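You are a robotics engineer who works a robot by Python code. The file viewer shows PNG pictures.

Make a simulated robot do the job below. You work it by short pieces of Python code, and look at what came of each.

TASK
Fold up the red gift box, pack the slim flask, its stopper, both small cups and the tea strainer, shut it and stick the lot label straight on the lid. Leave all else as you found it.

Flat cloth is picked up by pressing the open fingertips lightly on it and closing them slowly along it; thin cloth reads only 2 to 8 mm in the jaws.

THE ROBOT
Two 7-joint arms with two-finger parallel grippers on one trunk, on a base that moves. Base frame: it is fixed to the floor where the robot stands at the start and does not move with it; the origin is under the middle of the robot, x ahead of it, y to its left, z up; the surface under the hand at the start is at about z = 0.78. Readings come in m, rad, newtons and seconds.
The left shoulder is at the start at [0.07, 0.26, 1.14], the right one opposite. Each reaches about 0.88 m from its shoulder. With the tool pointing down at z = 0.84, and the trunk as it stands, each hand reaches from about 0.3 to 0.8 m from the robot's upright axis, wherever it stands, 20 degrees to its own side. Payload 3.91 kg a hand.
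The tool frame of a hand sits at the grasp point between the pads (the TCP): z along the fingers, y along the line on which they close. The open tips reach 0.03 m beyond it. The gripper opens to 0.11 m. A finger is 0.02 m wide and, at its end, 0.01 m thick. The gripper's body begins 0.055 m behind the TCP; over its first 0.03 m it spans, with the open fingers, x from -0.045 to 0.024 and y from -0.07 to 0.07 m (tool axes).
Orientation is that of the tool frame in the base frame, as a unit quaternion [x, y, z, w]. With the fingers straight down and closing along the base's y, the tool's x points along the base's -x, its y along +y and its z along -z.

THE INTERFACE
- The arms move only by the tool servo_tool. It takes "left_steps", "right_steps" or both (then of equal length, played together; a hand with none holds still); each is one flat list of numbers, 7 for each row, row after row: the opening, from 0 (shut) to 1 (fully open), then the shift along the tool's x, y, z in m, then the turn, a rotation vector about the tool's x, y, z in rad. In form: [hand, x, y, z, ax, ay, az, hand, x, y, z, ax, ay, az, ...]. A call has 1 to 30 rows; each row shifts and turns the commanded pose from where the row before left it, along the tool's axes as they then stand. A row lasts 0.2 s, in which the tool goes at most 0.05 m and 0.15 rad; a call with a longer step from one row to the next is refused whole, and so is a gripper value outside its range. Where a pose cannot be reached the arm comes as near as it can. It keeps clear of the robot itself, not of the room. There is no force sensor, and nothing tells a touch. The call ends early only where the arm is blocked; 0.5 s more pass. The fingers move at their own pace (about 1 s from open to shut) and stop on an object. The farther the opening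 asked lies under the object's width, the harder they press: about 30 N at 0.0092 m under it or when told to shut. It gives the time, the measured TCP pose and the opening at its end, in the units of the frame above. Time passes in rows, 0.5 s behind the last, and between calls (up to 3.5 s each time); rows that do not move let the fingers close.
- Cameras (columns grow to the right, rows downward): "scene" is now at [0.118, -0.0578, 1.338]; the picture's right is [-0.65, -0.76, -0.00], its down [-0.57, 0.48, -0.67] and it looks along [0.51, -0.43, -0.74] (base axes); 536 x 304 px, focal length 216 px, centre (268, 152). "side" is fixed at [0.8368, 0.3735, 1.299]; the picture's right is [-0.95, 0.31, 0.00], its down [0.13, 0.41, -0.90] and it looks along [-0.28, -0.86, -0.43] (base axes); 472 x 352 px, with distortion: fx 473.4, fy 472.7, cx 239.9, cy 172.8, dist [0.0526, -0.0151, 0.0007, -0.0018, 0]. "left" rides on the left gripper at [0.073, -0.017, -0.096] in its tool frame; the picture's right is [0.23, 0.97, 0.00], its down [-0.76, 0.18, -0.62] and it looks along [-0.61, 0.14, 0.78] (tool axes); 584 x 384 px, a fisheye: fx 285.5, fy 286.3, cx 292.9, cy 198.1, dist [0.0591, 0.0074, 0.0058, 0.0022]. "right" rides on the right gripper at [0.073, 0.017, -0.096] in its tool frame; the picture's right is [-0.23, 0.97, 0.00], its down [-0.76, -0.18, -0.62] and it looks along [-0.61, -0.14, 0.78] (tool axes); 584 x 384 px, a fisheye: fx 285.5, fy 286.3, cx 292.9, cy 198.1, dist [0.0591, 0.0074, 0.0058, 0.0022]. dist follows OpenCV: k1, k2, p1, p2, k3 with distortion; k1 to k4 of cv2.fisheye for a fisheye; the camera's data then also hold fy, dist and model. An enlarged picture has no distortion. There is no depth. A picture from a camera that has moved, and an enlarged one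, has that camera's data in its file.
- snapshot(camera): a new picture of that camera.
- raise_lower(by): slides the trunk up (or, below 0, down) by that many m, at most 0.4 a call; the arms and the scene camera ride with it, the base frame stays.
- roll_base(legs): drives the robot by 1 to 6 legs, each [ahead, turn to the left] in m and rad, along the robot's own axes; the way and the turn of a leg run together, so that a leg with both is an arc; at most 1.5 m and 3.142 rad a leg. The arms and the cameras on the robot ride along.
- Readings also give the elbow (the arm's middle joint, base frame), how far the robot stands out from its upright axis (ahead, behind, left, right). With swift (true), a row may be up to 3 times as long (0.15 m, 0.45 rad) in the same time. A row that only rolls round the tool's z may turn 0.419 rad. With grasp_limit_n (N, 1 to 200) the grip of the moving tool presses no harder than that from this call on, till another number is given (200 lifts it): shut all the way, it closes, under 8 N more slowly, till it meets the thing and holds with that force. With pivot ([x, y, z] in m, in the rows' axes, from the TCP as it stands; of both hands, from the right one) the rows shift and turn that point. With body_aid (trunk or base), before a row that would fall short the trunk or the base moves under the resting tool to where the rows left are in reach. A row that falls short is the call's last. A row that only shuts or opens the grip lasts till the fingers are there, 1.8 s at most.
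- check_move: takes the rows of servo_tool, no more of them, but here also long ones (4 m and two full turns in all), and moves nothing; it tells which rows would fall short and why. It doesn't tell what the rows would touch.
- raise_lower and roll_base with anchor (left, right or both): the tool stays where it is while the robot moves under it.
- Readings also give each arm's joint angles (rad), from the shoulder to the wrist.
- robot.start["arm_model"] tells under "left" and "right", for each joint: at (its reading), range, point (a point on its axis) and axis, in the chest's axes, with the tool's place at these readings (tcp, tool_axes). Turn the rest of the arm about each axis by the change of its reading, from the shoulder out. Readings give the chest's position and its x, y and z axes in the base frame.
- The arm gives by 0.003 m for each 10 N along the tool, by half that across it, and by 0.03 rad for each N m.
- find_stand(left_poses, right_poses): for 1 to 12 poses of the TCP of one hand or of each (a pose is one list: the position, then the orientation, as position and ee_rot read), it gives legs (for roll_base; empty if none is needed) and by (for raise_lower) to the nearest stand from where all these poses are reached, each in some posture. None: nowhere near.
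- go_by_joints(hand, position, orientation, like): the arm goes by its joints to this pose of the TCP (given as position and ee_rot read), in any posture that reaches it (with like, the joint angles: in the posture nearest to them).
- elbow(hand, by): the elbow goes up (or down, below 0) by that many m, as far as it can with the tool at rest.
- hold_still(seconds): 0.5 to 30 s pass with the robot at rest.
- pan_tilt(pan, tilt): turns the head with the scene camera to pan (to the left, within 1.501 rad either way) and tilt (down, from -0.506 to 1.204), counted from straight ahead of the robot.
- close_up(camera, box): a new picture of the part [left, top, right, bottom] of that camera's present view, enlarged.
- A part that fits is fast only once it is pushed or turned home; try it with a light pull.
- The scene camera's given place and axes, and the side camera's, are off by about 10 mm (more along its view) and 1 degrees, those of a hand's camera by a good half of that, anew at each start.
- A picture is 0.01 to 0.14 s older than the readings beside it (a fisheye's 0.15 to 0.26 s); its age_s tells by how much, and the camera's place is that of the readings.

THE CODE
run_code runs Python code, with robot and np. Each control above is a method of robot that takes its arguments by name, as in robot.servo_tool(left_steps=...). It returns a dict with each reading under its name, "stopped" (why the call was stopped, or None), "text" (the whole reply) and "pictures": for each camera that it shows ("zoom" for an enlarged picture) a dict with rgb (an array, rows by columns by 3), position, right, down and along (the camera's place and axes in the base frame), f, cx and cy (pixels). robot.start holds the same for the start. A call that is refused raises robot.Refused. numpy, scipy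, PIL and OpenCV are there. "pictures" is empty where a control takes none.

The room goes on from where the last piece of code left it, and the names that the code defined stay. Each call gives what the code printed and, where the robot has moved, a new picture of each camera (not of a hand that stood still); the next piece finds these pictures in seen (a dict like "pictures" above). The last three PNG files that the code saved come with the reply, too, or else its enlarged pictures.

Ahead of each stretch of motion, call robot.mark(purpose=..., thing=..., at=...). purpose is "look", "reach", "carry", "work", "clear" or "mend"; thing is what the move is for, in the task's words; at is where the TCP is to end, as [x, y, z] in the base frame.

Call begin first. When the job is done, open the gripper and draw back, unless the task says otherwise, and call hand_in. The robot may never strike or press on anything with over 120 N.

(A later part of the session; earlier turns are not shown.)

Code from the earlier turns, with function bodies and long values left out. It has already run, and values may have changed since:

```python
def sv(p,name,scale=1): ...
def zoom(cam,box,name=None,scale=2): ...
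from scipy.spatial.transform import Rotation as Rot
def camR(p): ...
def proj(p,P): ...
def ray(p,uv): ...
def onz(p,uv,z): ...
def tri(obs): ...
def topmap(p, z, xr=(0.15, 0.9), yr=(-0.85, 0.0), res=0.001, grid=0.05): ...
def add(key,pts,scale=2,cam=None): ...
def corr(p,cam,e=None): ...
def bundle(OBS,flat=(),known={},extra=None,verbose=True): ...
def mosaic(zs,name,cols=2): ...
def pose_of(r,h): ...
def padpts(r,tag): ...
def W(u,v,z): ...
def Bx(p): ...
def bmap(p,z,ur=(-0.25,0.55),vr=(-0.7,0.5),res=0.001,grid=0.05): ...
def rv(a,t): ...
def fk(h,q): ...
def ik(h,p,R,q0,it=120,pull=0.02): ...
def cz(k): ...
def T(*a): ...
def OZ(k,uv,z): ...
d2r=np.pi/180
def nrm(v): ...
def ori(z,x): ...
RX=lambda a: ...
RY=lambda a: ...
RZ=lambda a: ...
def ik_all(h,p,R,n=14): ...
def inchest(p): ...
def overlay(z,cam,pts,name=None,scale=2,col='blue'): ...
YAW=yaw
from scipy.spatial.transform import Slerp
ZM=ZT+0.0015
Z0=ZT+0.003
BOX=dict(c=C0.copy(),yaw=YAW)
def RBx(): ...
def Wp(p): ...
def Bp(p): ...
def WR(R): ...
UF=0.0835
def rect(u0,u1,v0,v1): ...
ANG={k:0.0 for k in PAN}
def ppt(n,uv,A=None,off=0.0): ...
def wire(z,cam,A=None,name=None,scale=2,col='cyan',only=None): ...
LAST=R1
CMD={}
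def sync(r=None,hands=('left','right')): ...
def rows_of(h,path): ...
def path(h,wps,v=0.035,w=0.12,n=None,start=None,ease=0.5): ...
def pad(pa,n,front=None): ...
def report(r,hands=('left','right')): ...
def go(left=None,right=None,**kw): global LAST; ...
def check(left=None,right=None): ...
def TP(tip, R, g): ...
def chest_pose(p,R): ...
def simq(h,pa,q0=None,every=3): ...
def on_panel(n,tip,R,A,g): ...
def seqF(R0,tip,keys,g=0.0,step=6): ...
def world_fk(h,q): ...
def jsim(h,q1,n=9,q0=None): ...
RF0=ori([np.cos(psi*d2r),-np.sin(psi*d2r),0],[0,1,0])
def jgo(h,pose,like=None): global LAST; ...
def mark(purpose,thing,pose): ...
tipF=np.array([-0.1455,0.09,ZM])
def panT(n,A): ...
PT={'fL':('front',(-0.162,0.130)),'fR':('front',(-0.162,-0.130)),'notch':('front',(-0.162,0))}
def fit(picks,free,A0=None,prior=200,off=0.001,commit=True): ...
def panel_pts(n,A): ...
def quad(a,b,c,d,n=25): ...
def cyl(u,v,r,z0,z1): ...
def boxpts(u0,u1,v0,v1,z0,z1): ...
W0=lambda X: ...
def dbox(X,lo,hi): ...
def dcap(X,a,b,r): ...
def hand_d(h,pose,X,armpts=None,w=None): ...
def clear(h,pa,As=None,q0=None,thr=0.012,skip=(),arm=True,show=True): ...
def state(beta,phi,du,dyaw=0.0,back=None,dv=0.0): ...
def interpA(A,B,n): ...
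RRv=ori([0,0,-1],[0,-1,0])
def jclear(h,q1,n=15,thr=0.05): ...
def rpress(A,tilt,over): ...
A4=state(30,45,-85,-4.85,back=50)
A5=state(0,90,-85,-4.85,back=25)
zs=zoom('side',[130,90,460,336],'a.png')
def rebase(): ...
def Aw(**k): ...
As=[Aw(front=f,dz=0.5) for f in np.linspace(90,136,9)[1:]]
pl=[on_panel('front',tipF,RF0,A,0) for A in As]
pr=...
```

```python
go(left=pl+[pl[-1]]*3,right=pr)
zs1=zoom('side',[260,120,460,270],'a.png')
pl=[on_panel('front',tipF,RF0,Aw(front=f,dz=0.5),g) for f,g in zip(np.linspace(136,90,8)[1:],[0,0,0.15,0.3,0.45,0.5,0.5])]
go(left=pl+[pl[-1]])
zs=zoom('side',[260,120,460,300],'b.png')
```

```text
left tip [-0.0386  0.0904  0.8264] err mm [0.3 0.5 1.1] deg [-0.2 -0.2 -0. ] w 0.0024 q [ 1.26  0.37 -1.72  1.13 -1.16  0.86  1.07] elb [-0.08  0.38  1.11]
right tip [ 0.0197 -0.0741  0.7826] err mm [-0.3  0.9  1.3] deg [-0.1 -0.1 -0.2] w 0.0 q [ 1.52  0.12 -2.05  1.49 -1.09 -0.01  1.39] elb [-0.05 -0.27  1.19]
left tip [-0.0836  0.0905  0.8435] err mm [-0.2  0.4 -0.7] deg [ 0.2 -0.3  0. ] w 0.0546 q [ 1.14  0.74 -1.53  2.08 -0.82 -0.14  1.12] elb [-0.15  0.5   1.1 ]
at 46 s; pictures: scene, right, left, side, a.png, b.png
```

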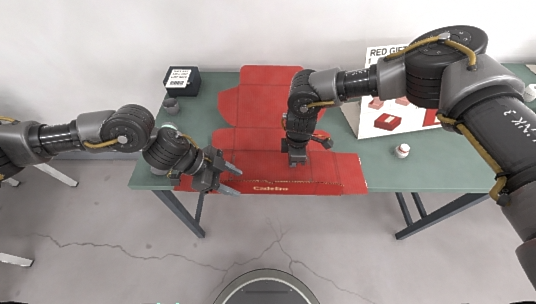

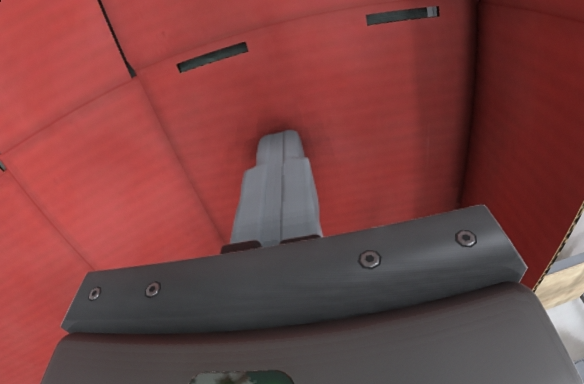

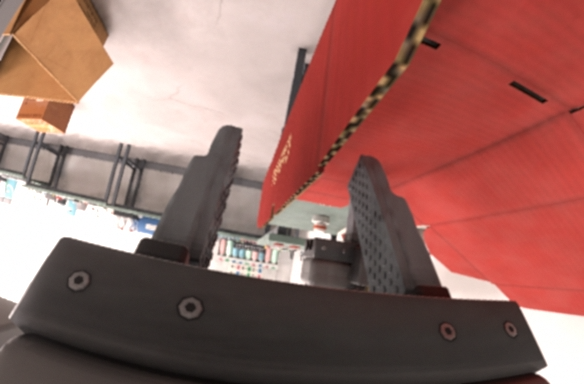

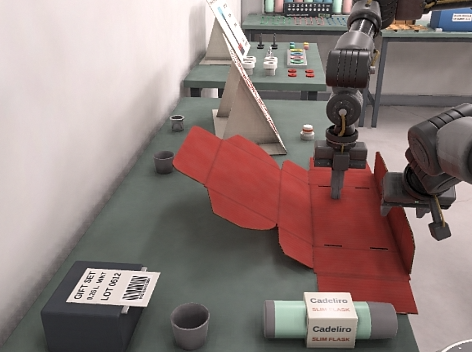

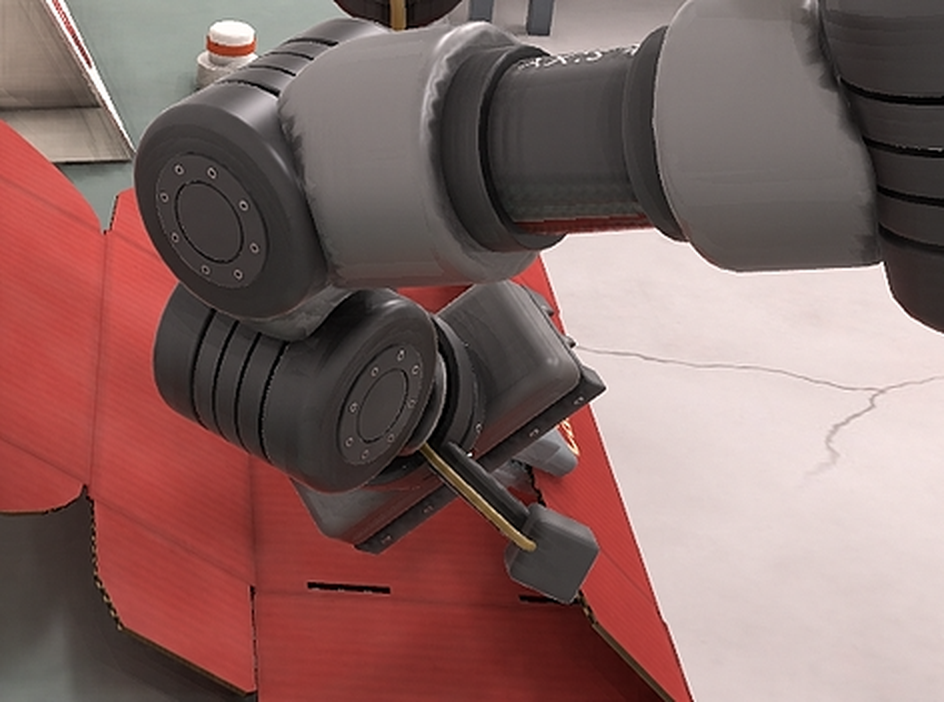

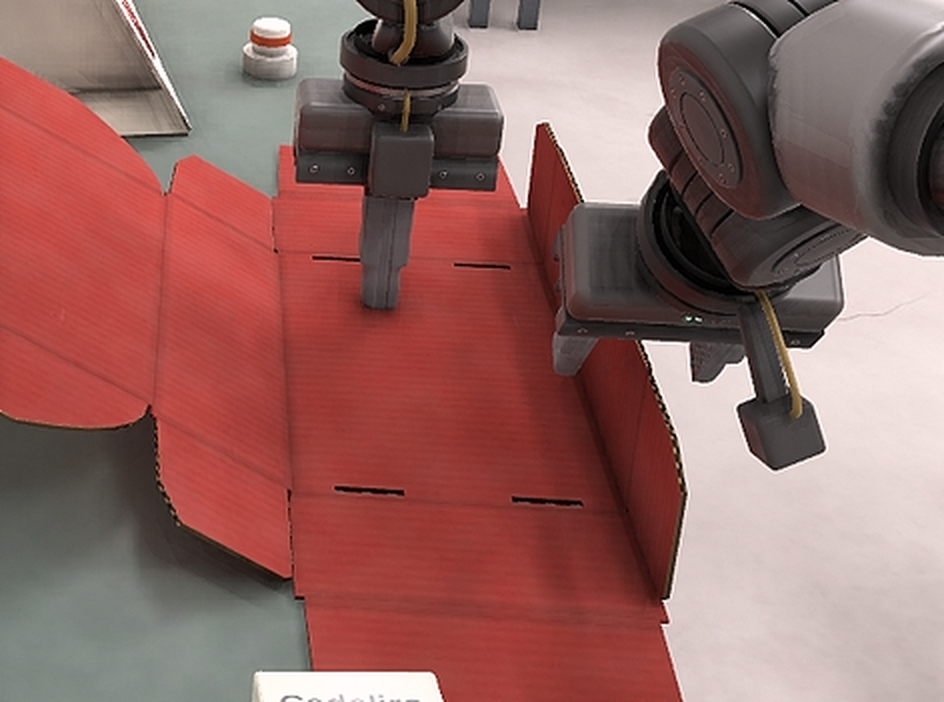

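```python
fit([(zs,'side',2,dict(sLF=(547,501),sLB=(370,491),sRF=(482,266),BL=(289,490),hL=(150,406),hR=(165,195),eLB1=(180,523),eRB1=(194,155),eLF1=(686,493),eRF1=(538,124),oLB=(295,597),oLF=(669,622),eLF0=(668,596),oRB=(273,197)))],['du','dv','dyaw','front','back','eFL','eFR'],commit=False)
zl=zoom('left',[240,0,460,240]); wire(zl,'left',Aw(front=90),name='a.png',scale=1.5,only=['front','eFL','eFR','base'])
```

```text
rms 0.83 du -2.9±0.4, dv -1.8±0.7, dyaw -0.4±0.1, front 90.7±1.3, back 29.4±0.6, eFL -0.6±0.8, eFR 0.2±1.5
at 46 s; pictures: a.png
```

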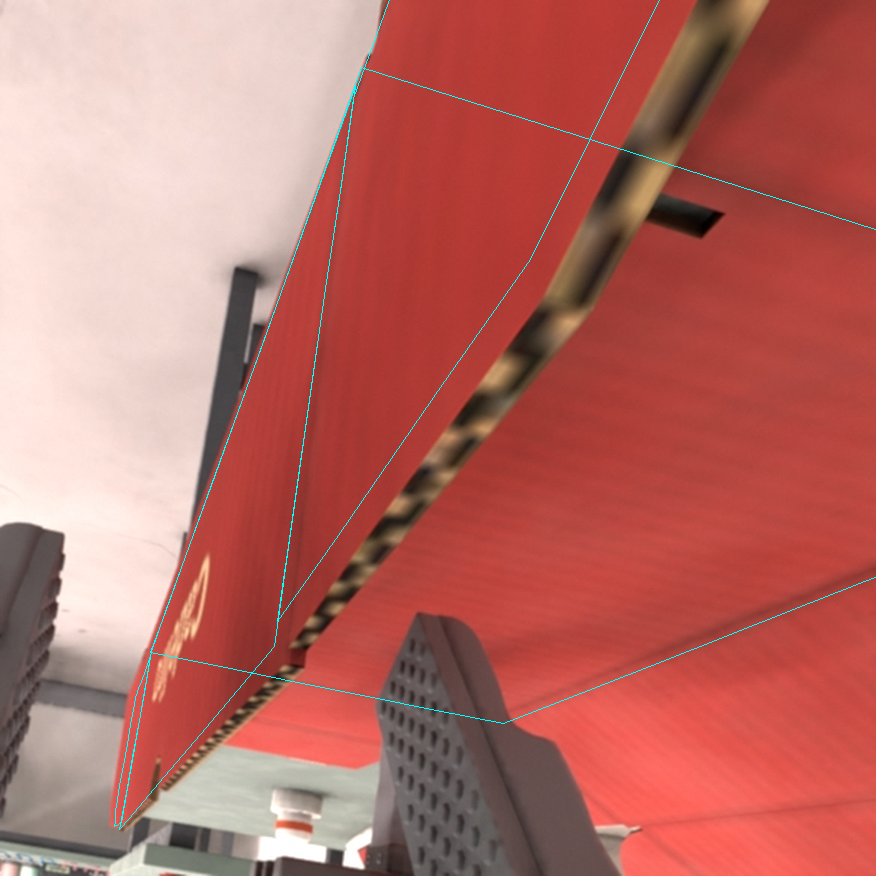

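```python
zr=zoom('right',[120,0,480,130],'a.png',2)
zc=zoom('scene',[165,55,385,205],'b.png',2)
```

```text
at 46 s; pictures: a.png, b.png
```

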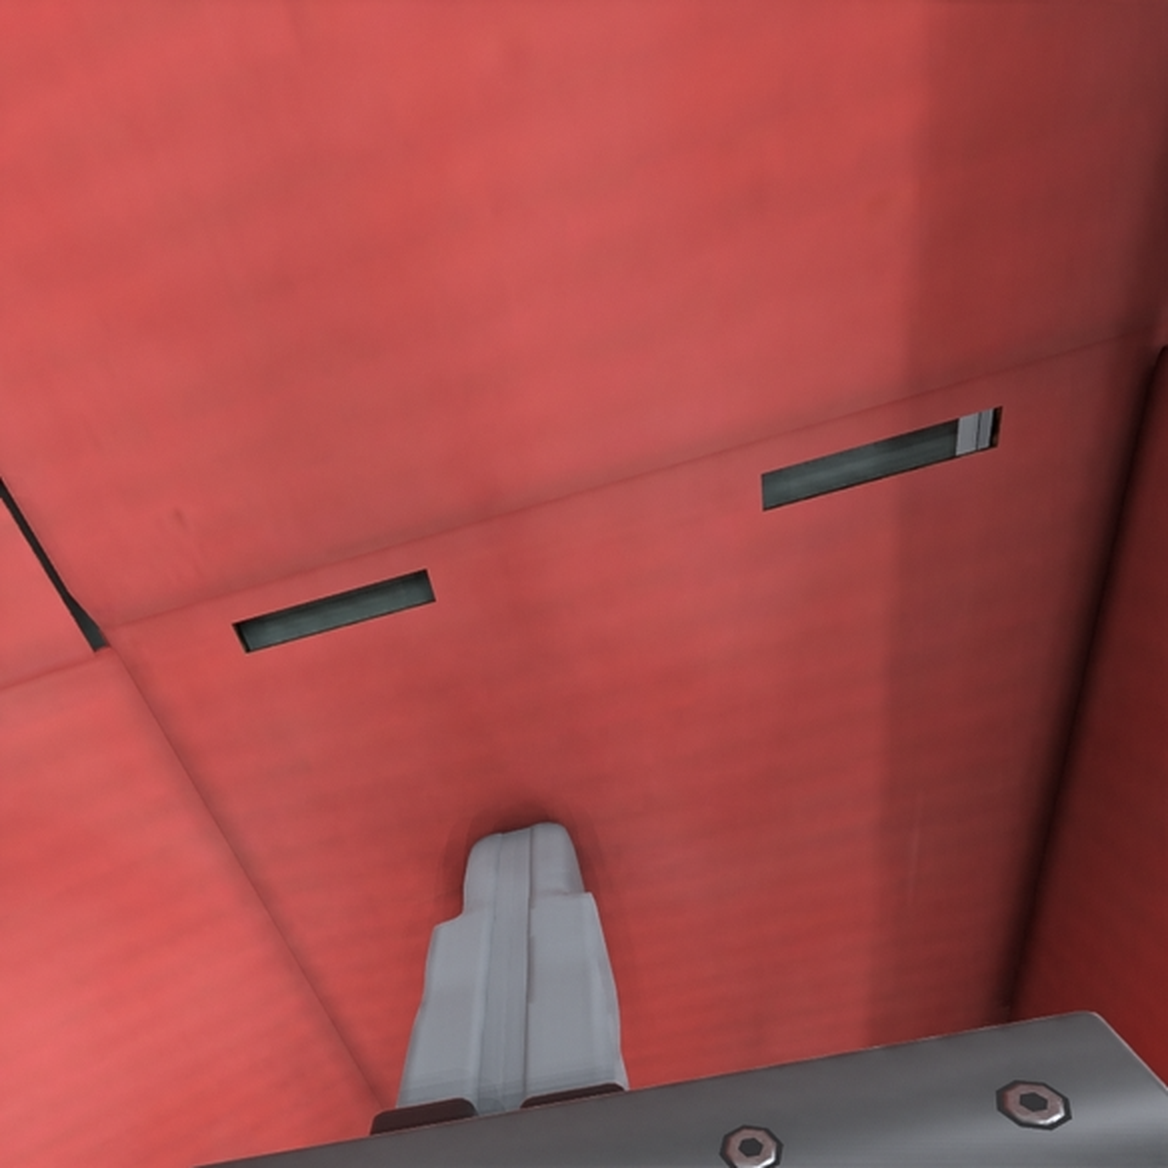

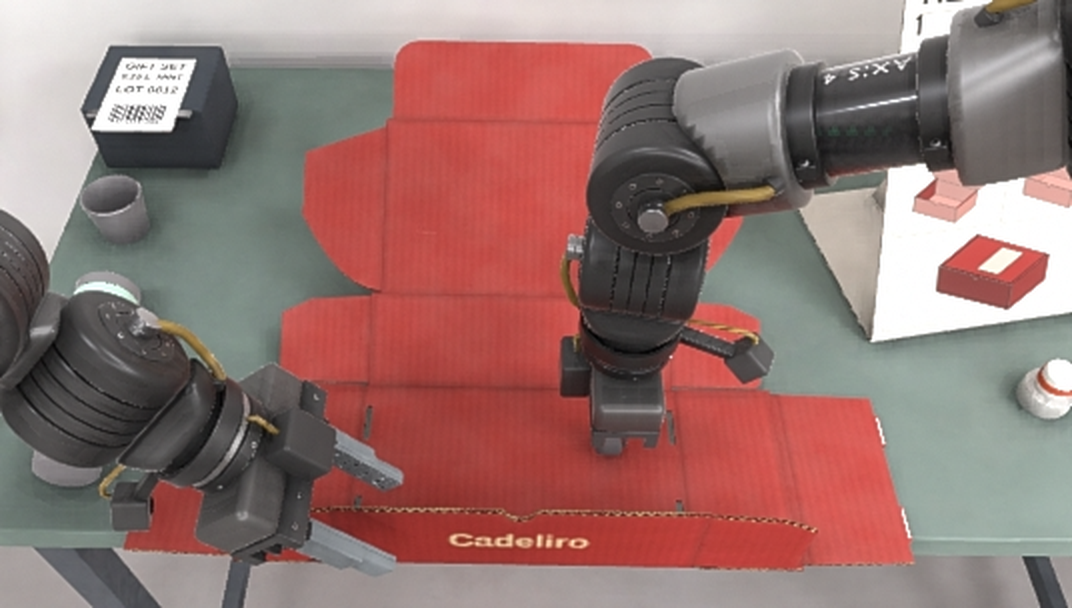

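```python
for nm,uv in (('sRB',(334.5,610.5)),('sRF',(881,458))): print(nm,Bp(onz(corr(zr,'right'),(np.array(uv)+.5)/2-.5,Z0)[0]))
for nm,uv in (('sRB',(672,426)),('sLB',(368,421)),('iRF',(913,562)),('iRB',(869,399)),('iLF',(125,549))): print(nm,Bp(onz(corr(zc,'scene'),(np.array(uv)+.5)/2-.5,Z0)[0]))
for nm,uv in (('sLF',(547,501)),('sLB',(370,491)),('sRF',(482,266))): print(nm,Bp(onz(corr(zs,'side'),(np.array(uv)+.5)/2-.5,Z0)[0]))
print({k:zs[k] for k in ('f','cx','cy')},zs['rgb'].shape)
A=fit([(zc,'scene',2,dict(sRB=(672,426),sLB=(368,421),iRF=(913,562),iRB=(869,399),iLF=(125,549),wL1=(306,154),wL2=(303,211),lL=(387,121),eLB1=(282,311),eRB1=(759,320),eRF1=(816,529),notch=(519,510))),
 (zs,'side',2,dict(sLF=(547,501),sLB=(370,491),sRF=(482,266),hL=(150,406),eLB1=(180,523),eRB1=(194,155),eLF1=(686,493),eRF1=(538,124),oLB=(295,597),oLF=(669,622))),
 (zr,'right',8,dict(sRB=(334.5*4+1.5,610.5*4+1.5),sRF=(881*4+1.5,458*4+1.5)))][:2],['du','dv','dyaw','front','back','lid'])
```

```text
sRB [ 0.0401 -0.1279  0.7833]
sRF [-0.0459 -0.1273  0.7833]
sRB [ 0.0411 -0.1275  0.7833]
sLB [0.0424 0.1274 0.7833]
iRF [-0.0795 -0.2987  0.7833]
iRB [ 0.0713 -0.2998  0.7833]
iLF [-0.0765  0.2999  0.7833]
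sLF [-0.045   0.1256  0.7833]
sLB [0.0411 0.1258 0.7833]
sRF [-0.0467 -0.1275  0.7833]
{'f': 924.2, 'cx': 3.2, 'cy': 103.1} (351, 472, 3)
rms 0.99 du -2.1±0.4, dv 0.0±0.4, dyaw -0.3±0.1, front 91.0±0.9, back 30.4±0.6, lid -3.2±1.6
at 46 s; pictures: none, as the robot has not moved
```

```python
ANG.update(du=-2.3,dv=-0.3,dyaw=-0.3,front=92,back=29.5,lid=-1); rebase()
def earR(psi,camin,s=1):
    z=[-np.cos(psi*d2r),-s*np.sin(psi*d2r),0]; x=np.array([np.sin(psi*d2r),-s*np.cos(psi*d2r),0])
    return ori(z,x if camin else -x)
LAST0=dict(LAST)
def virt(dx=0,dz=0):
    L=dict(LAST0); Rc=np.array(L['chest axes']).T; L['chest position']=list(np.array(L['chest position'])+Rc[:,0]*dx+[0,0,dz]); return L
for dx,dz in ((0,0),(0.07,-0.04)):
  LAST=virt(dx,dz)
  for psi,camin,g0 in ((40,0,30),(50,1,25),(60,1,25),(50,0,30)):
    R=earR(psi,camin); tipE=np.array([UF+0.042,0.180,ZM])
    As=[Aw(back=30,eBL=g0)]+interpA(Aw(back=30,eBL=g0),Aw(back=90,eBL=0),6)+interpA(Aw(back=90,eBL=0),Aw(back=134,eBL=0),4)
    pl=[on_panel('eBL',tipE,R,A,0.03) for A in As]; pl[0]=(pl[0][0],pl[0][1],0.6)
    sols=[ik('left',*chest_pose(*pl[0][:2]),[1.3,0.4,-1.6,0.9,q5,0.8,q7],pull=0.02) for q7 in (1.1,-2.0) for q5 in (-0.9,0.3)]
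    sols.sort(key=lambda s:s[1]+0.3*s[2]); print(dx,psi,camin,g0,sols[0][0].round(2),round(sols[0][1],3),round(sols[0][2],3))
    clear('left',pl,As,q0=sols[0][0],skip=[('finger','eBL')],thr=0.02)
LAST=LAST0
```

```text
0 40 0 30 [ 1.27  0.08 -2.55  0.18  0.    1.73  2.34] 0.001 0.002
left 11 rows; ik err 0.222 cam-flask -18@10; body-wL 10@10; finger-table 12@0; finger-outL 16@10
   qmin [ 1.13  0.08 -2.57  0.03  0.    1.22  2.34] qmax [ 1.34  0.19 -2.39  0.18  1.47  1.76  3.  ]
0 50 1 25 [ 1.35  0.21 -2.38  0.48 -0.3   1.49 -1.14] 0.0 0.0
left 11 rows; ik err 0.0 finger-table 6@0; wrist-flask 11@10; body-flask 11@10; body-inL 12@10; finger-outL 15@10; body-table 15@10; cam-wL 15@4
   qmin [ 1.29  0.21 -2.38  0.48 -0.33  0.06 -2.85] qmax [ 1.5   0.83 -2.22  1.72  0.31  1.49 -1.14]
0 60 1 25 [ 1.34  0.33 -2.05  0.64 -0.73  1.24 -1.51] 0.0 0.0
left 11 rows; ik err 0.0 wrist-flask -9@10; fore-flask 2@10; body-inL 3@10; finger-table 5@0; body-flask 5@10; body-table 8@10; finger-outL 14@10
   qmin [ 1.08  0.33 -2.05  0.64 -0.74  0.37 -2.94] qmax [ 1.34  0.87 -1.8   1.58  0.14  1.24 -1.51]
0 50 0 30 [ 1.4   0.2  -2.32  0.55 -0.64  1.38  1.78] 0.0 0.0
left 11 rows; ik err 0.0 cam-flask -19@8; wrist-flask 11@10; finger-table 11@0; body-inL 12@10; finger-outL 15@10; cam-table 15@10; body-table 15@10
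   qmin [ 1.13  0.2  -2.32  0.55 -0.73  0.08  0.2 ] qmax [ 1.42  0.89 -1.92  1.73  0.11  1.38  1.78]
0.07 40 0 30 [ 1.53  0.3  -2.17  0.93 -1.08  1.16  1.54] 0.0 0.0
left 11 rows; ik err 0.0 cam-flask -18@10; body-wL 10@10; finger-table 12@0; finger-outL 16@10
   qmin [ 1.06  0.3  -2.17  0.93 -1.08 -0.38  0.14] qmax [ 1.53  1.04 -1.79  2.15 -0.01  1.16  1.54]
0.07 50 1 25 [ 1.46  0.48 -1.97  1.08 -0.93  1.03 -1.52] 0.0 0.0
left 11 rows; ik err 0.0 finger-table 6@0; wrist-flask 11@10; body-flask 11@10; body-inL 12@10; finger-outL 15@10; body-table 15@10; cam-wL 15@4
   qmin [ 1.14  0.48 -1.97  1.08 -0.93 -0.08 -3.  ] qmax [ 1.46  1.04 -1.82  2.04  0.1   1.03 -1.52]
0.07 60 1 25 [ 1.3   0.64 -1.65  1.23 -0.96  0.8  -1.49] 0.0 0.0
left 11 rows; ik err 0.0 wrist-flask -9@10; fore-flask 2@10; body-inL 3@10; finger-table 5@0; body-flask 5@10; body-table 8@10; finger-outL 14@10
   qmin [ 1.03  0.64 -1.93  1.23 -0.95  0.2  -3.  ] qmax [ 1.3   1.03 -1.6   1.9   0.14  0.8  -1.49]
0.07 50 0 30 [ 1.44  0.51 -1.85  1.14 -1.05  0.88  1.65] 0.0 0.0
left 11 rows; ik err 0.0 cam-flask -19@8; wrist-flask 11@10; finger-table 11@0; body-inL 12@10; finger-outL 15@10; cam-table 15@10; body-table 15@10
   qmin [ 1.    0.51 -1.85  1.14 -1.05 -0.08  0.11] qmax [ 1.44  1.06 -1.72  2.04  0.    0.88  1.65]
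at 46 s; pictures: none, as the robot has not moved
```

```python
def dense(keys,step=7):
    out=[]
    for a,b in zip(keys,keys[1:]):
        n=int(np.ceil(max(abs(b.get(k,0)-a.get(k,0)) for k in set(a)|set(b))/step)); out+=interpA(a,b,max(n,1))
    return out
def hands_gap(pl,pr):
    best=9
    for i in range(max(len(pl),len(pr))):
        a=pl[min(i,len(pl)-1)]; b=pr[min(i,len(pr)-1)]
        loc=[[x,y,z] for x in (-0.024,0.024) for y in (-0.064,0,0.064) for z in (-0.055,-0.105)]+[[-0.045,y,z] for y in (-0.035,0.035) for z in (-0.055,-0.105)]+[[0,s*(b[2]*0.055+0.01),z] for s in (-1,1) for z in (0.03,0,-0.03)]
        X=b[0]+np.array(loc)@b[1].T; m=min(d.min() for d in hand_d('left',a,X).values())
        for c,rr in (([0.079,0.018,-0.103],0.022),([0,0,-0.19],0.056),([0,0,-0.135],0.042)):
            m=min(m,min(d.min() for d in hand_d('left',a,(b[0]+b[1]@np.array(c))[None]).values())-rr)
        best=min(best,m)
    print('gap between hands %.0f mm'%(best*1000))
RE=ori([1,0,0],[0,1,0]); tipE=np.array([-UF-0.044,0.181,ZM])
g0=on_panel('eFL',tipE,RE,Aw(front=91),0.16)
pl=path('left',[on_panel('eFL',tipE+[-0.008,-0.04,0],RZ(-20)@RE,Aw(front=91),0.3),g0],v=0.025)+[(g0[0],g0[1],0.0)]
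As=dense([Aw(front=91),Aw(front=89,eFL=15),Aw(front=89,eFL=133)],step=15)
pl2=[on_panel('eFL',tipE,RE,A,0) for A in dense([Aw(front=91),Aw(front=89,eFL=8),Aw(front=89,eFL=133)],step=8)]
As=dense([Aw(front=91),Aw(front=89,eFL=8),Aw(front=89,eFL=133)],step=8)
q=clear('left',pl,skip=[('finger','eFL'),('finger','front')]); clear('left',pl2,As,q0=q,skip=[('finger','eFL')],thr=0.02); hands_gap(pl2,[CMD['right']])
mark('reach','red gift box (front left corner flap)',g0)
go(left=pl,right=[TP([0.0225,-0.0745,Z0-0.003],RRv,0)])
mark('work','red gift box (front left corner flap)',pl2[-1])
pl3=[on_panel('eFL',tipE,RE,Aw(front=89.5,eFL=e),g) for e,g in zip(np.linspace(133,90,7)[1:],[0,0,0.05,0.15,0.25,0.3])]
go(left=pl2+[pl2[-1]]+pl3+[pl3[-1]])
ANG.update(eFL=90,front=90)
wire(zoom('scene',[190,125,300,200]),'scene',name='a.png',only=['eFL','base','front'])
```

```text
left 9 rows; ik err 0.0 
   qmin [ 1.18  0.44 -1.87  2.07 -1.33 -0.21  1.16] qmax [ 1.51  0.73 -1.54  2.1  -0.88 -0.15  1.6 ]
left 17 rows; ik err 0.0 finger-front 18@16
   qmin [ 1.53  0.16 -2.05  1.86 -1.29 -0.22 -0.65] qmax [ 1.64  0.44 -1.9   2.08 -1.1  -0.08  1.47]
gap between hands 57 mm
left tip [-0.0834  0.1815  0.8252] err mm [-0.8  0.4 -0.6] deg [ 0.1 -0.2  0.1] w 0.0025 q [ 1.52  0.44 -1.91  2.07 -1.27 -0.2   1.59] elb [-0.07  0.4   1.2 ]
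right tip [ 0.0223 -0.0734  0.7826] err mm [-0.1  1.1  2.3] deg [-0.1  0.1  0.1] w 0.0 q [ 1.52  0.12 -2.05  1.49 -1.08 -0.01  1.38] elb [-0.04 -0.27  1.19]
left tip [-0.0351  0.1325  0.826 ] err mm [-2.2  2.4 -0.2] deg [0.2 0.1 0.3] w 0.0332 q [ 1.62  0.26 -2.02  1.87 -1.14 -0.08 -0.  ] elb [-0.06  0.34  1.22]
at 54 s; pictures: scene, left, side, a.png
```

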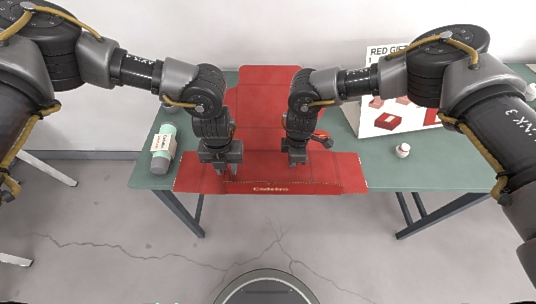

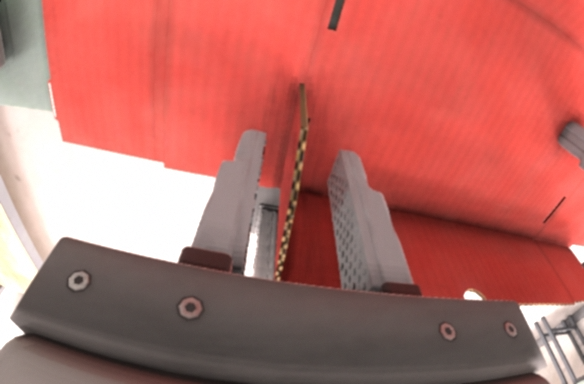

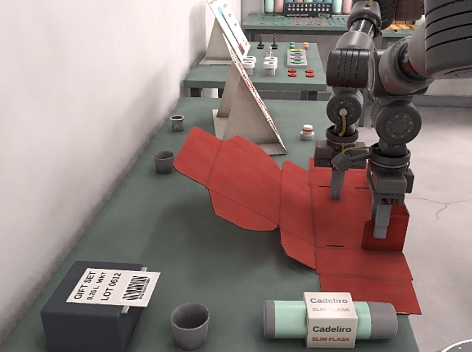

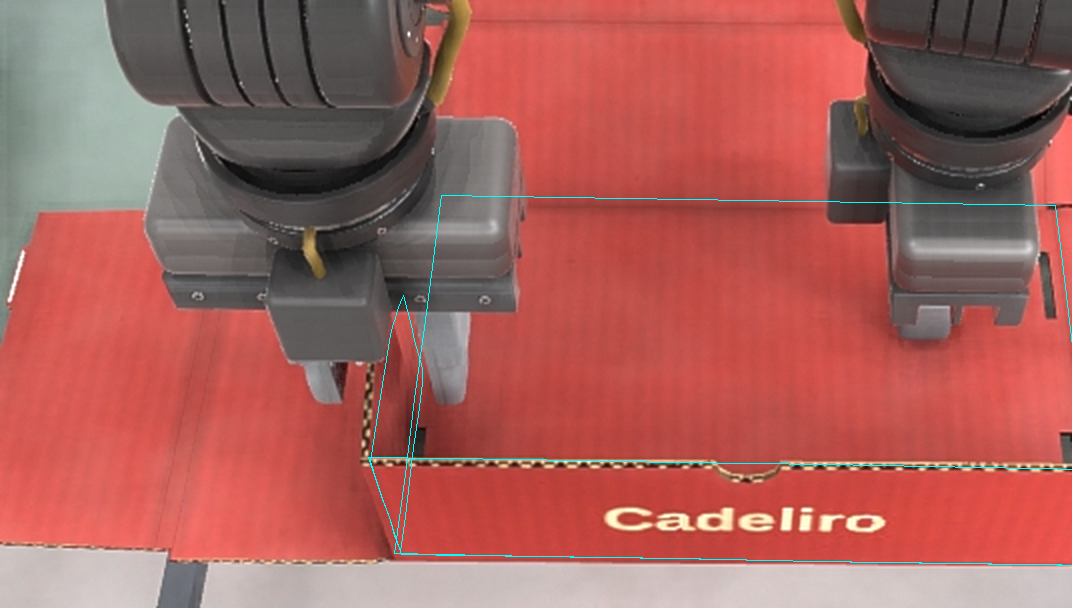

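```python
zl=zoom('left',[200,0,420,240],'a.png',1.5)
zc=zoom('scene',[165,55,385,205],'b.png',2)
zs=zoom('side',[165,115,435,320],'c.png',2)
```

```text
at 54 s; pictures: a.png, b.png, c.png
```

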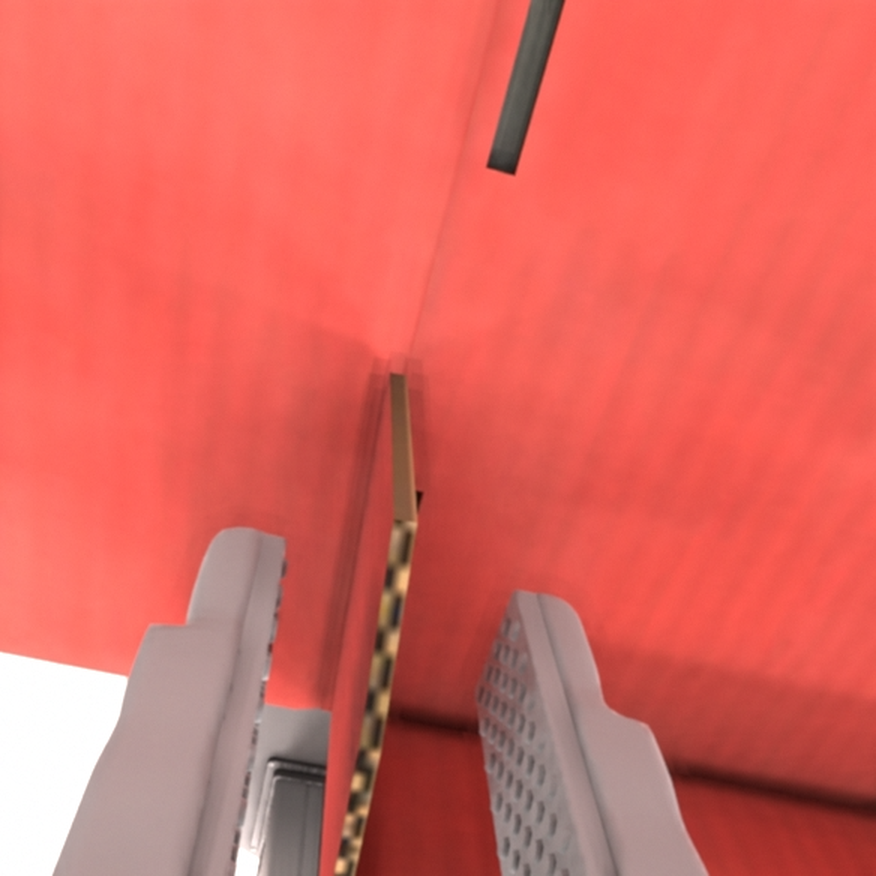

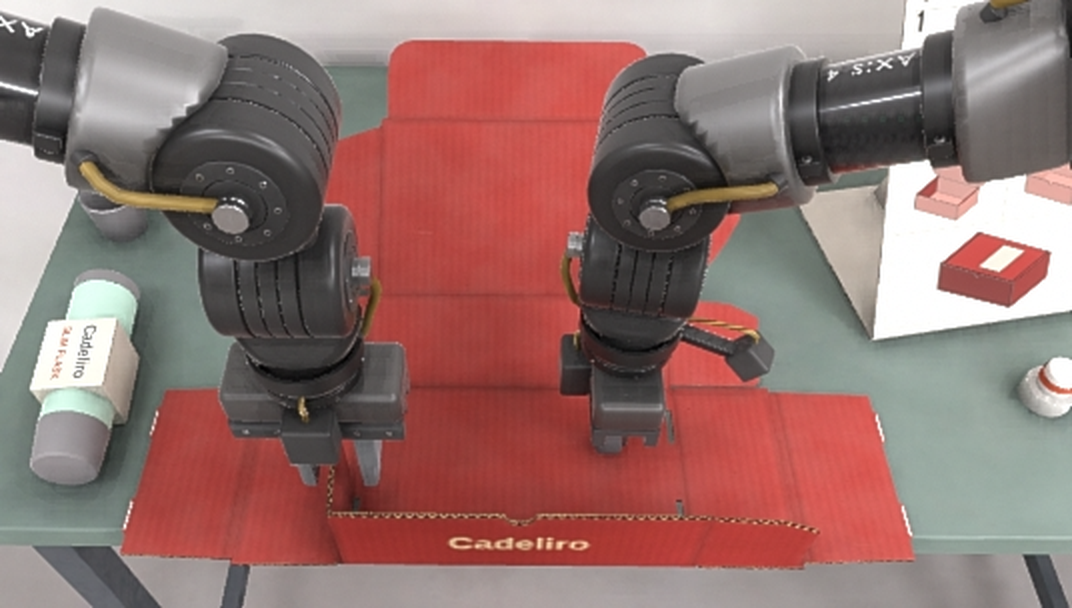

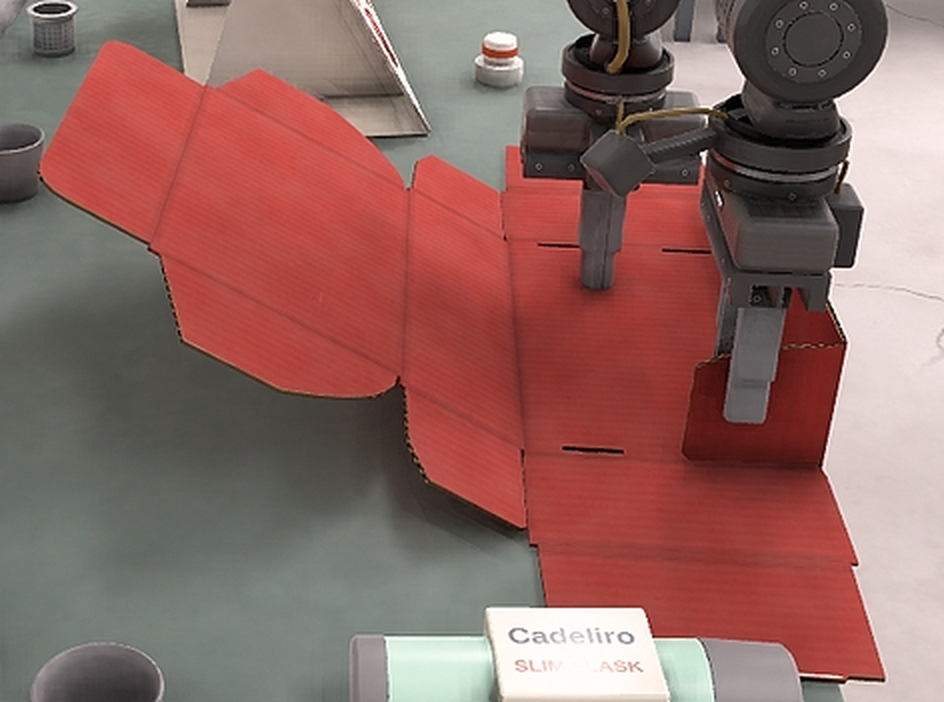

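```python
PT['sLBf']=('base',(0.0266,0.1265)); PT['sRBf']=('base',(0.0266,-0.1265)); PT['sLFb']=('base',(-0.0266,0.1265)); PT['sRFb']=('base',(-0.0266,-0.1265))
A=fit([(zc,'scene',2,dict(sRB=(670,425),iRF=(913,558),iRB=(867,396),iLF=(122,554),iLB=(164,392),lL=(382,120),eRB1=(757,318),eRF1=(818,531),notch=(520,514),fL=(330,514))),
 (zs,'side',2,dict(sLB=(592,450),hL=(398,377),hR=(408,191),lL=(148,246),lR=(207,85),wL1=(183,341),wL2=(279,390),wR1=(260,69),eLB1=(428,481),eRB1=(431,155),oLB=(531,543),oLF=(859,563),iLF=(886,679),fL=(845,341),eLF1=(696,364))),
 (zl,'left',1.5,dict(sLBf=(501,171),eLF1=(405,521),eLF0=(398,374)))],['du','dv','dyaw','front','back','lid','eFL'])
rebase(); print({k:round(v,1) for k,v in ANG.items()}); print(Bx(BOX['c']),(BOX['yaw']-YAW)/d2r)
report(LAST)
```

```text
rms 1.37 du -2.1±0.4, dv 1.1±0.2, dyaw 0.6±0.1, front 89.0±0.3, back 29.8±0.6, lid -1.7±1.0, eFL 86.0±0.2
{'base': 0.0, 'front': np.float64(89.0), 'back': np.float64(29.8), 'lid': np.float64(-1.7), 'tuck': 0, 'eFL': np.float64(86.0), 'eBL': 0.0, 'outL': 0, 'topL': 0.0, 'inL': 0.0, 'wL': 0.0, 'eFR': 0.0, 'eBR': 0.0, 'outR': 0, 'topR': 0.0, 'inR': 0.0, 'wR': 0.0, 'dz': 0.0, 'du': 0.0, 'dyaw': 0.0, 'dv': 0.0, 'roll': 0.0}
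[-0.0895  0.0006  0.    ] -4.6189289274732745
left tip [-0.0316  0.1318  0.826 ] err mm [-2.1  2.4 -0.2] deg [0.2 0.1 0.3] w 0.0332 q [ 1.62  0.26 -2.02  1.87 -1.14 -0.08 -0.  ] elb [-0.05  0.34  1.22]
right tip [ 0.0231 -0.074   0.7826] err mm [-0.6  1.8  2.3] deg [ 0.1 -0.1  0.2] w 0.0 q [ 1.53  0.13 -2.04  1.5  -1.09 -0.01  1.4 ] elb [-0.04 -0.27  1.19]
at 54 s; pictures: none, as the robot has not moved
```

```python
ANG.update(eFL=87,front=90)
RBE=earR(48,1); tipB=np.array([UF+0.046,0.181,ZM]); Ag=Aw(back=32,eBL=25)
def back_along(pose,d,g=None): return (pose[0]-d*pose[1][:,2],pose[1],pose[2] if g is None else g)
for gg in (0.55,0.62,0.7):
    gB=on_panel('eBL',tipB,RBE,Ag,gg)
    print(gg,end=' '); clear('left',[back_along(gB,d) for d in np.linspace(0.06,0,13)],arm=False,thr=0.02)
gB=on_panel('eBL',tipB,RBE,Ag,0.64)
p1=(CMD['left'][0]+[0,0,0.055],CMD['left'][1],0.35)
pre=back_along(gB,0.055)
mid=(Wp([0.05,0.235,0.905]),Slerp([0,1],Rot.from_matrix([CMD['left'][1],gB[1]]))(0.55).as_matrix(),0.6)
pl=path('left',[p1,mid,pre],v=0.03); pl+=path('left',[gB],start=pre,v=0.015)
q=clear('left',pl,thr=0.02); hands_gap(pl,[CMD['right']])
As2=dense([Ag,Aw(back=78,eBL=0)],step=5); As3=dense([Aw(back=78,eBL=0),Aw(back=135,eBL=0)],step=6)
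pl2=[on_panel('eBL',tipB,RBE,A,0) for A in As2+As3]
clear('left',[(a,b,0.027) for a,b,c in pl2],As2+As3,q0=q,skip=[('finger','eBL')],thr=0.02)
check(left=pl+pl2)
```

```text
0.55 left 13 rows; ik err 0 finger-eBL -6@11; finger-table 12@12
0.62 left 13 rows; ik err 0 finger-eBL -2@12; finger-table 9@12
0.7 left 13 rows; ik err 0 finger-eBL 2@12; finger-table 7@12
left 20 rows; ik err 0.0 finger-eBL -1@18; finger-table 8@19; finger-eFL 12@0
   qmin [ 1.35  0.18 -2.46  0.25 -1.19 -0.05 -1.52] qmax [ 1.73  0.66 -1.95  1.94 -0.32  1.71  0.04]
gap between hands 90 mm
left 20 rows; ik err 0.0 cam-wL 11@6; body-flask 12@19; wrist-flask 15@19; body-inL 15@19; finger-outL 18@19; body-table 18@19
   qmin [ 1.21  0.27 -2.32  0.65 -0.47 -0.02 -2.92] qmax [ 1.48  0.89 -2.08  1.79  0.21  1.35 -1.37]
every row is in reach
at 54 s; pictures: scene, side
```

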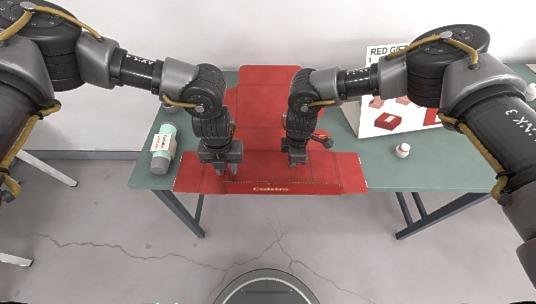

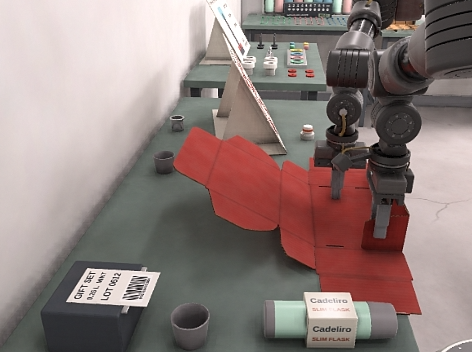

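```python
gB=on_panel('eBL',tipB,RBE,Ag,0.72); pre=back_along(gB,0.04)
mid=(Wp([0.045,0.235,0.905]),Slerp([0,1],Rot.from_matrix([CMD['left'][1],gB[1]]))(0.55).as_matrix(),0.65)
pl=path('left',[p1,mid,back_along(gB,0.055),pre],v=0.03)
clear('left',pl,thr=0.02)
mark('reach','red gift box (back wall, by its left corner flap)',gB)
go(left=pl)
wire(zoom('left',[150,20,450,300]),'left',name='a.png',scale=1.5,only=['eBL','wL','back','outL'])
```

```text
left 15 rows; ik err 0.0 finger-eFL 12@0; finger-eBL 16@14
   qmin [ 1.35  0.17 -2.46  0.24 -1.19 -0.05 -1.5 ] qmax [ 1.73  0.66 -1.95  1.94 -0.31  1.71  0.04]
left tip [0.1264 0.2056 0.8494] err mm [-0.6  2.4  0.1] deg [ 0.   0.1 -0.1] w 0.0792 q [ 1.37  0.19 -2.45  0.34 -0.41  1.64 -1.27] elb [-0.06  0.32  1.12]
at 58 s; pictures: scene, left, side, a.png
```

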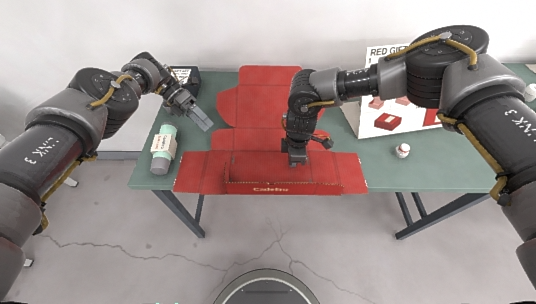

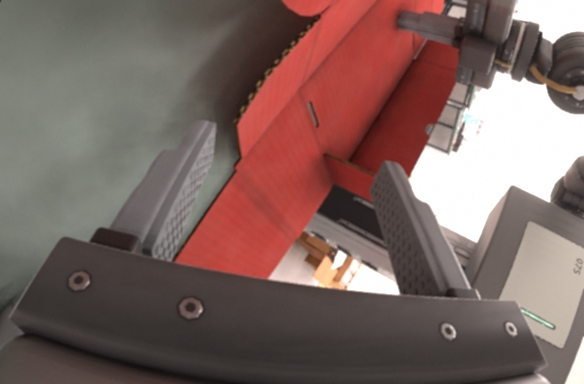

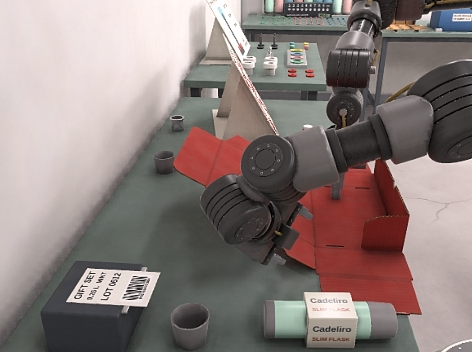

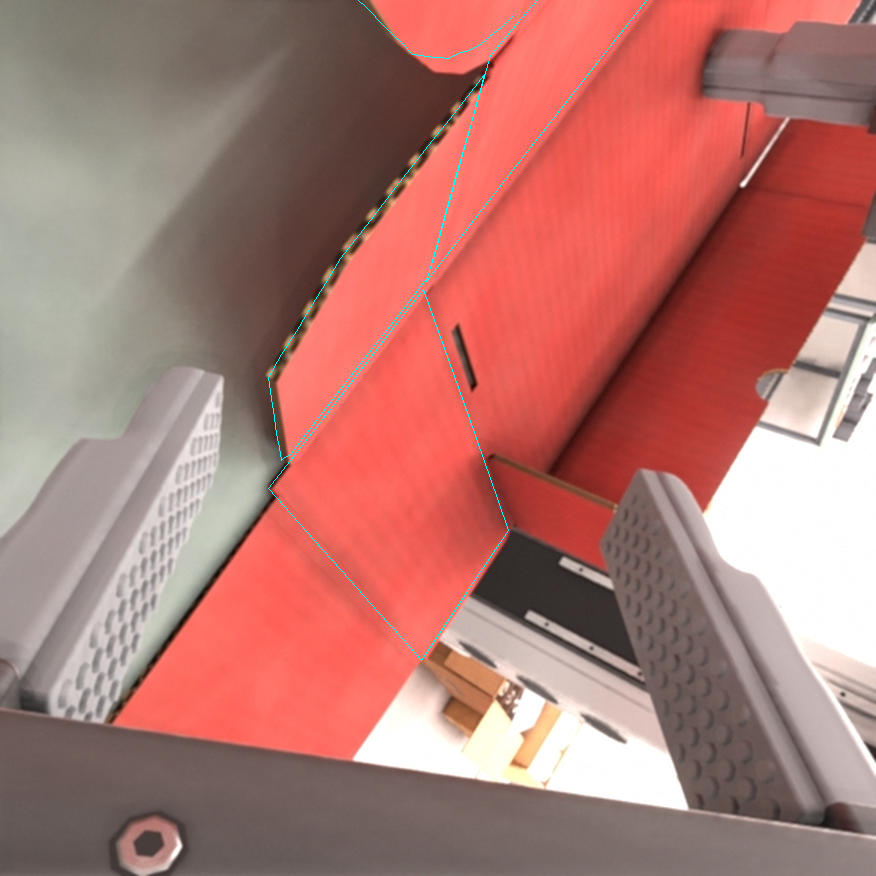

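```python
pl=path('left',[gB],v=0.015)+[(gB[0],gB[1],g) for g in (0.6,0.45,0.3,0.15,0.0,0.0)]
go(left=pl)
As2=dense([Ag,Aw(back=75,eBL=0)],step=5)
pl2=[on_panel('eBL',tipB,RBE,A,0) for A in As2]
mark('work','red gift box (back wall)',pl2[-1])
if 0.0015<LAST['left_width']<0.005:
    go(left=pl2); ANG.update(back=75)
wire(zoom('scene',[170,30,390,205]),'scene',name='a.png')
```

```text
left tip [0.1106 0.1781 0.8249] err mm [-0.5  1.9  0.4] deg [-0.1 -0.  -0.1] w 0.0021 q [ 1.38  0.2  -2.37  0.49 -0.51  1.48 -1.35] elb [-0.06  0.32  1.12]
left tip [0.0947 0.1834 0.8253] err mm [-0.8  2.6 -1.1] deg [-0.3  0.1  0.4] w 0.0022 q [ 1.47  0.52 -2.22  1.13 -0.28  0.92 -1.96] elb [-0.08  0.44  1.17]
at 64 s; pictures: scene, left, side, a.png
```

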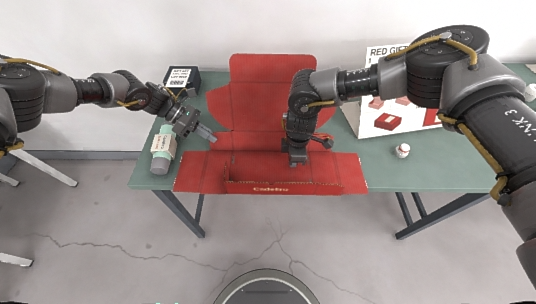

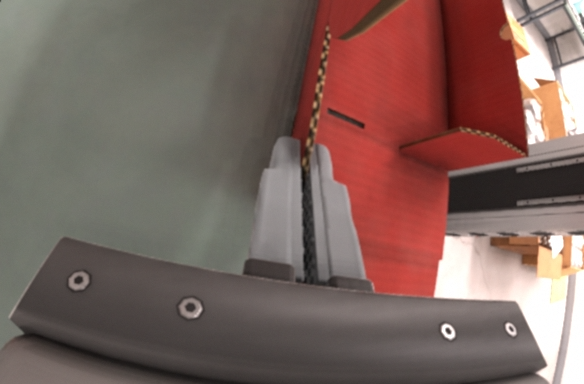

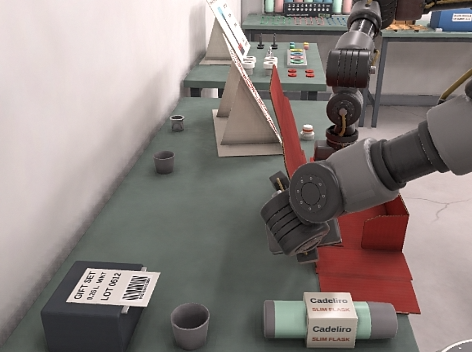

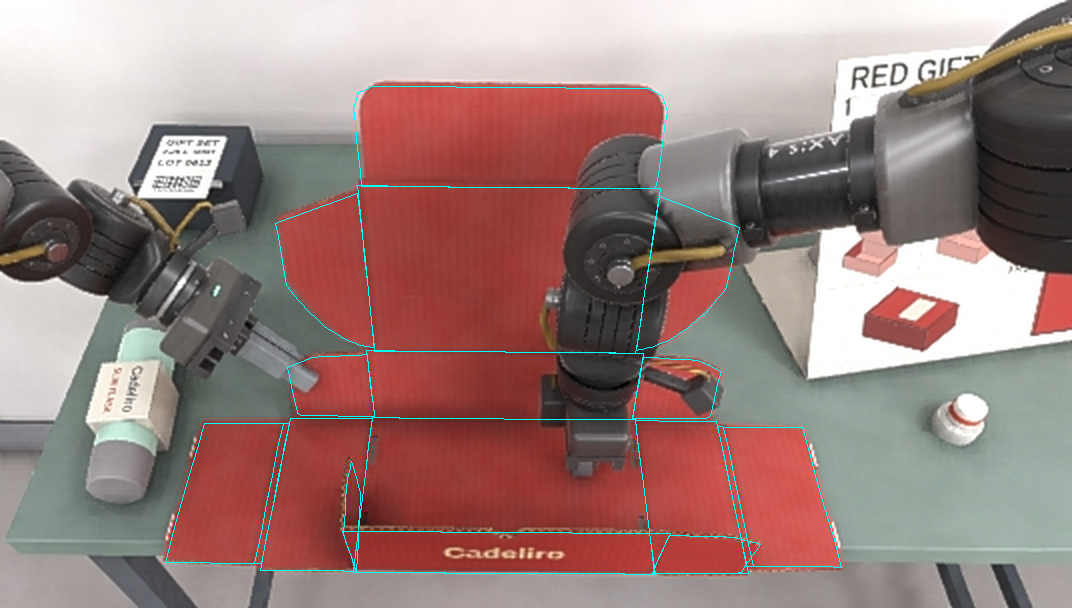

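```python
RRo=RX(10)@RRv; print(RRo[:,2])
holdR=TP([0.0,-0.258,Z0-0.002],RRo,0)
pr=path('right',[TP([0.02,-0.085,0.81],RRv,0),TP([0.0,-0.235,0.815],RRo,0),TP([0.0,-0.258,Z0+0.006],RRo,0)],v=0.04)+[holdR]
As3=dense([Aw(back=75,eBL=0),Aw(back=135,eBL=0)],step=6); As3=As3+[As3[-1]]*3+dense([Aw(back=135),Aw(back=90)],step=8)
As=[Aw(back=75)]*5+As3
pl=[on_panel('eBL',tipB,RBE,dict(A,dz=0.3),0) for A in As]
clear('right',pad(pr,len(pl)),As,thr=0.03,skip=[('finger','table'),('finger','base'),('finger','inR'),('finger','outR'),('finger','topR')])
clear('left',[(a,b,0.027) for a,b,c in pl],As,thr=0.02,skip=[('finger','eBL')])
check(left=pl,right=pr)
```

```text
[ 0.      0.1736 -0.9848]
right 24 rows; ik err 0.0 body-lid 27@0
   qmin [ 1.42  0.15 -2.02  1.56 -1.12 -0.08  0.97] qmax [ 1.58  0.74 -1.88  1.82 -0.96 -0.    1.41]
left 24 rows; ik err 0.0 body-flask 12@14; cam-wL 13@0; wrist-flask 15@14; body-inL 15@14; finger-outL 18@14; body-table 18@14
   qmin [ 1.2   0.52 -2.21  1.12 -0.4  -0.02 -2.93] qmax [ 1.47  0.89 -2.01  1.79  0.21  0.92 -1.98]
every row is in reach
at 64 s; pictures: scene, side
```

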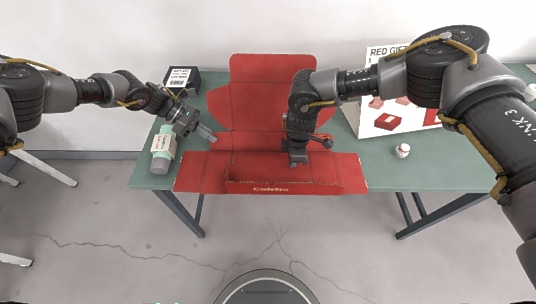

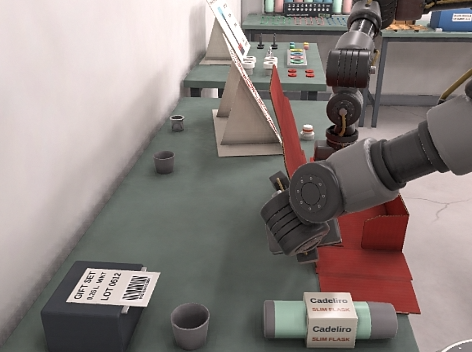

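```python
mark('work','red gift box (back wall)',pl[16])
go(left=pl[:16],right=pad(pr,16))
wire(zoom('scene',[130,60,390,230]),'scene',Aw(back=134),name='a.png')
zs=zoom('side',[230,110,472,330],'b.png')
go(left=pl[18:])
ANG.update(back=90)
```

```text
left tip [0.0505 0.1834 0.816 ] err mm [-0.6  2.4  1.4] deg [-0.   0.2  0.4] w 0.0022 q [ 1.27  0.89 -2.16  1.81  0.26 -0.03 -2.89] elb [-0.18  0.55  1.12]
right tip [ 0.0005 -0.2589  0.7841] err mm [ 0.4 -0.8  2.9] deg [-0.1 -0.1  0.1] w 0.0 q [ 1.55  0.71 -2.08  1.78 -0.91 -0.03  1.03] elb [-0.12 -0.48  1.19]
left tip [0.0821 0.1839 0.8279] err mm [-1.2  3.  -0.3] deg [-0.3  0.3 -0.2] w 0.002 q [ 1.48  0.67 -2.12  1.41 -0.31  0.6  -2.17] elb [-0.11  0.49  1.17]
at 69 s; pictures: scene, right, left, side, a.png, b.png
```

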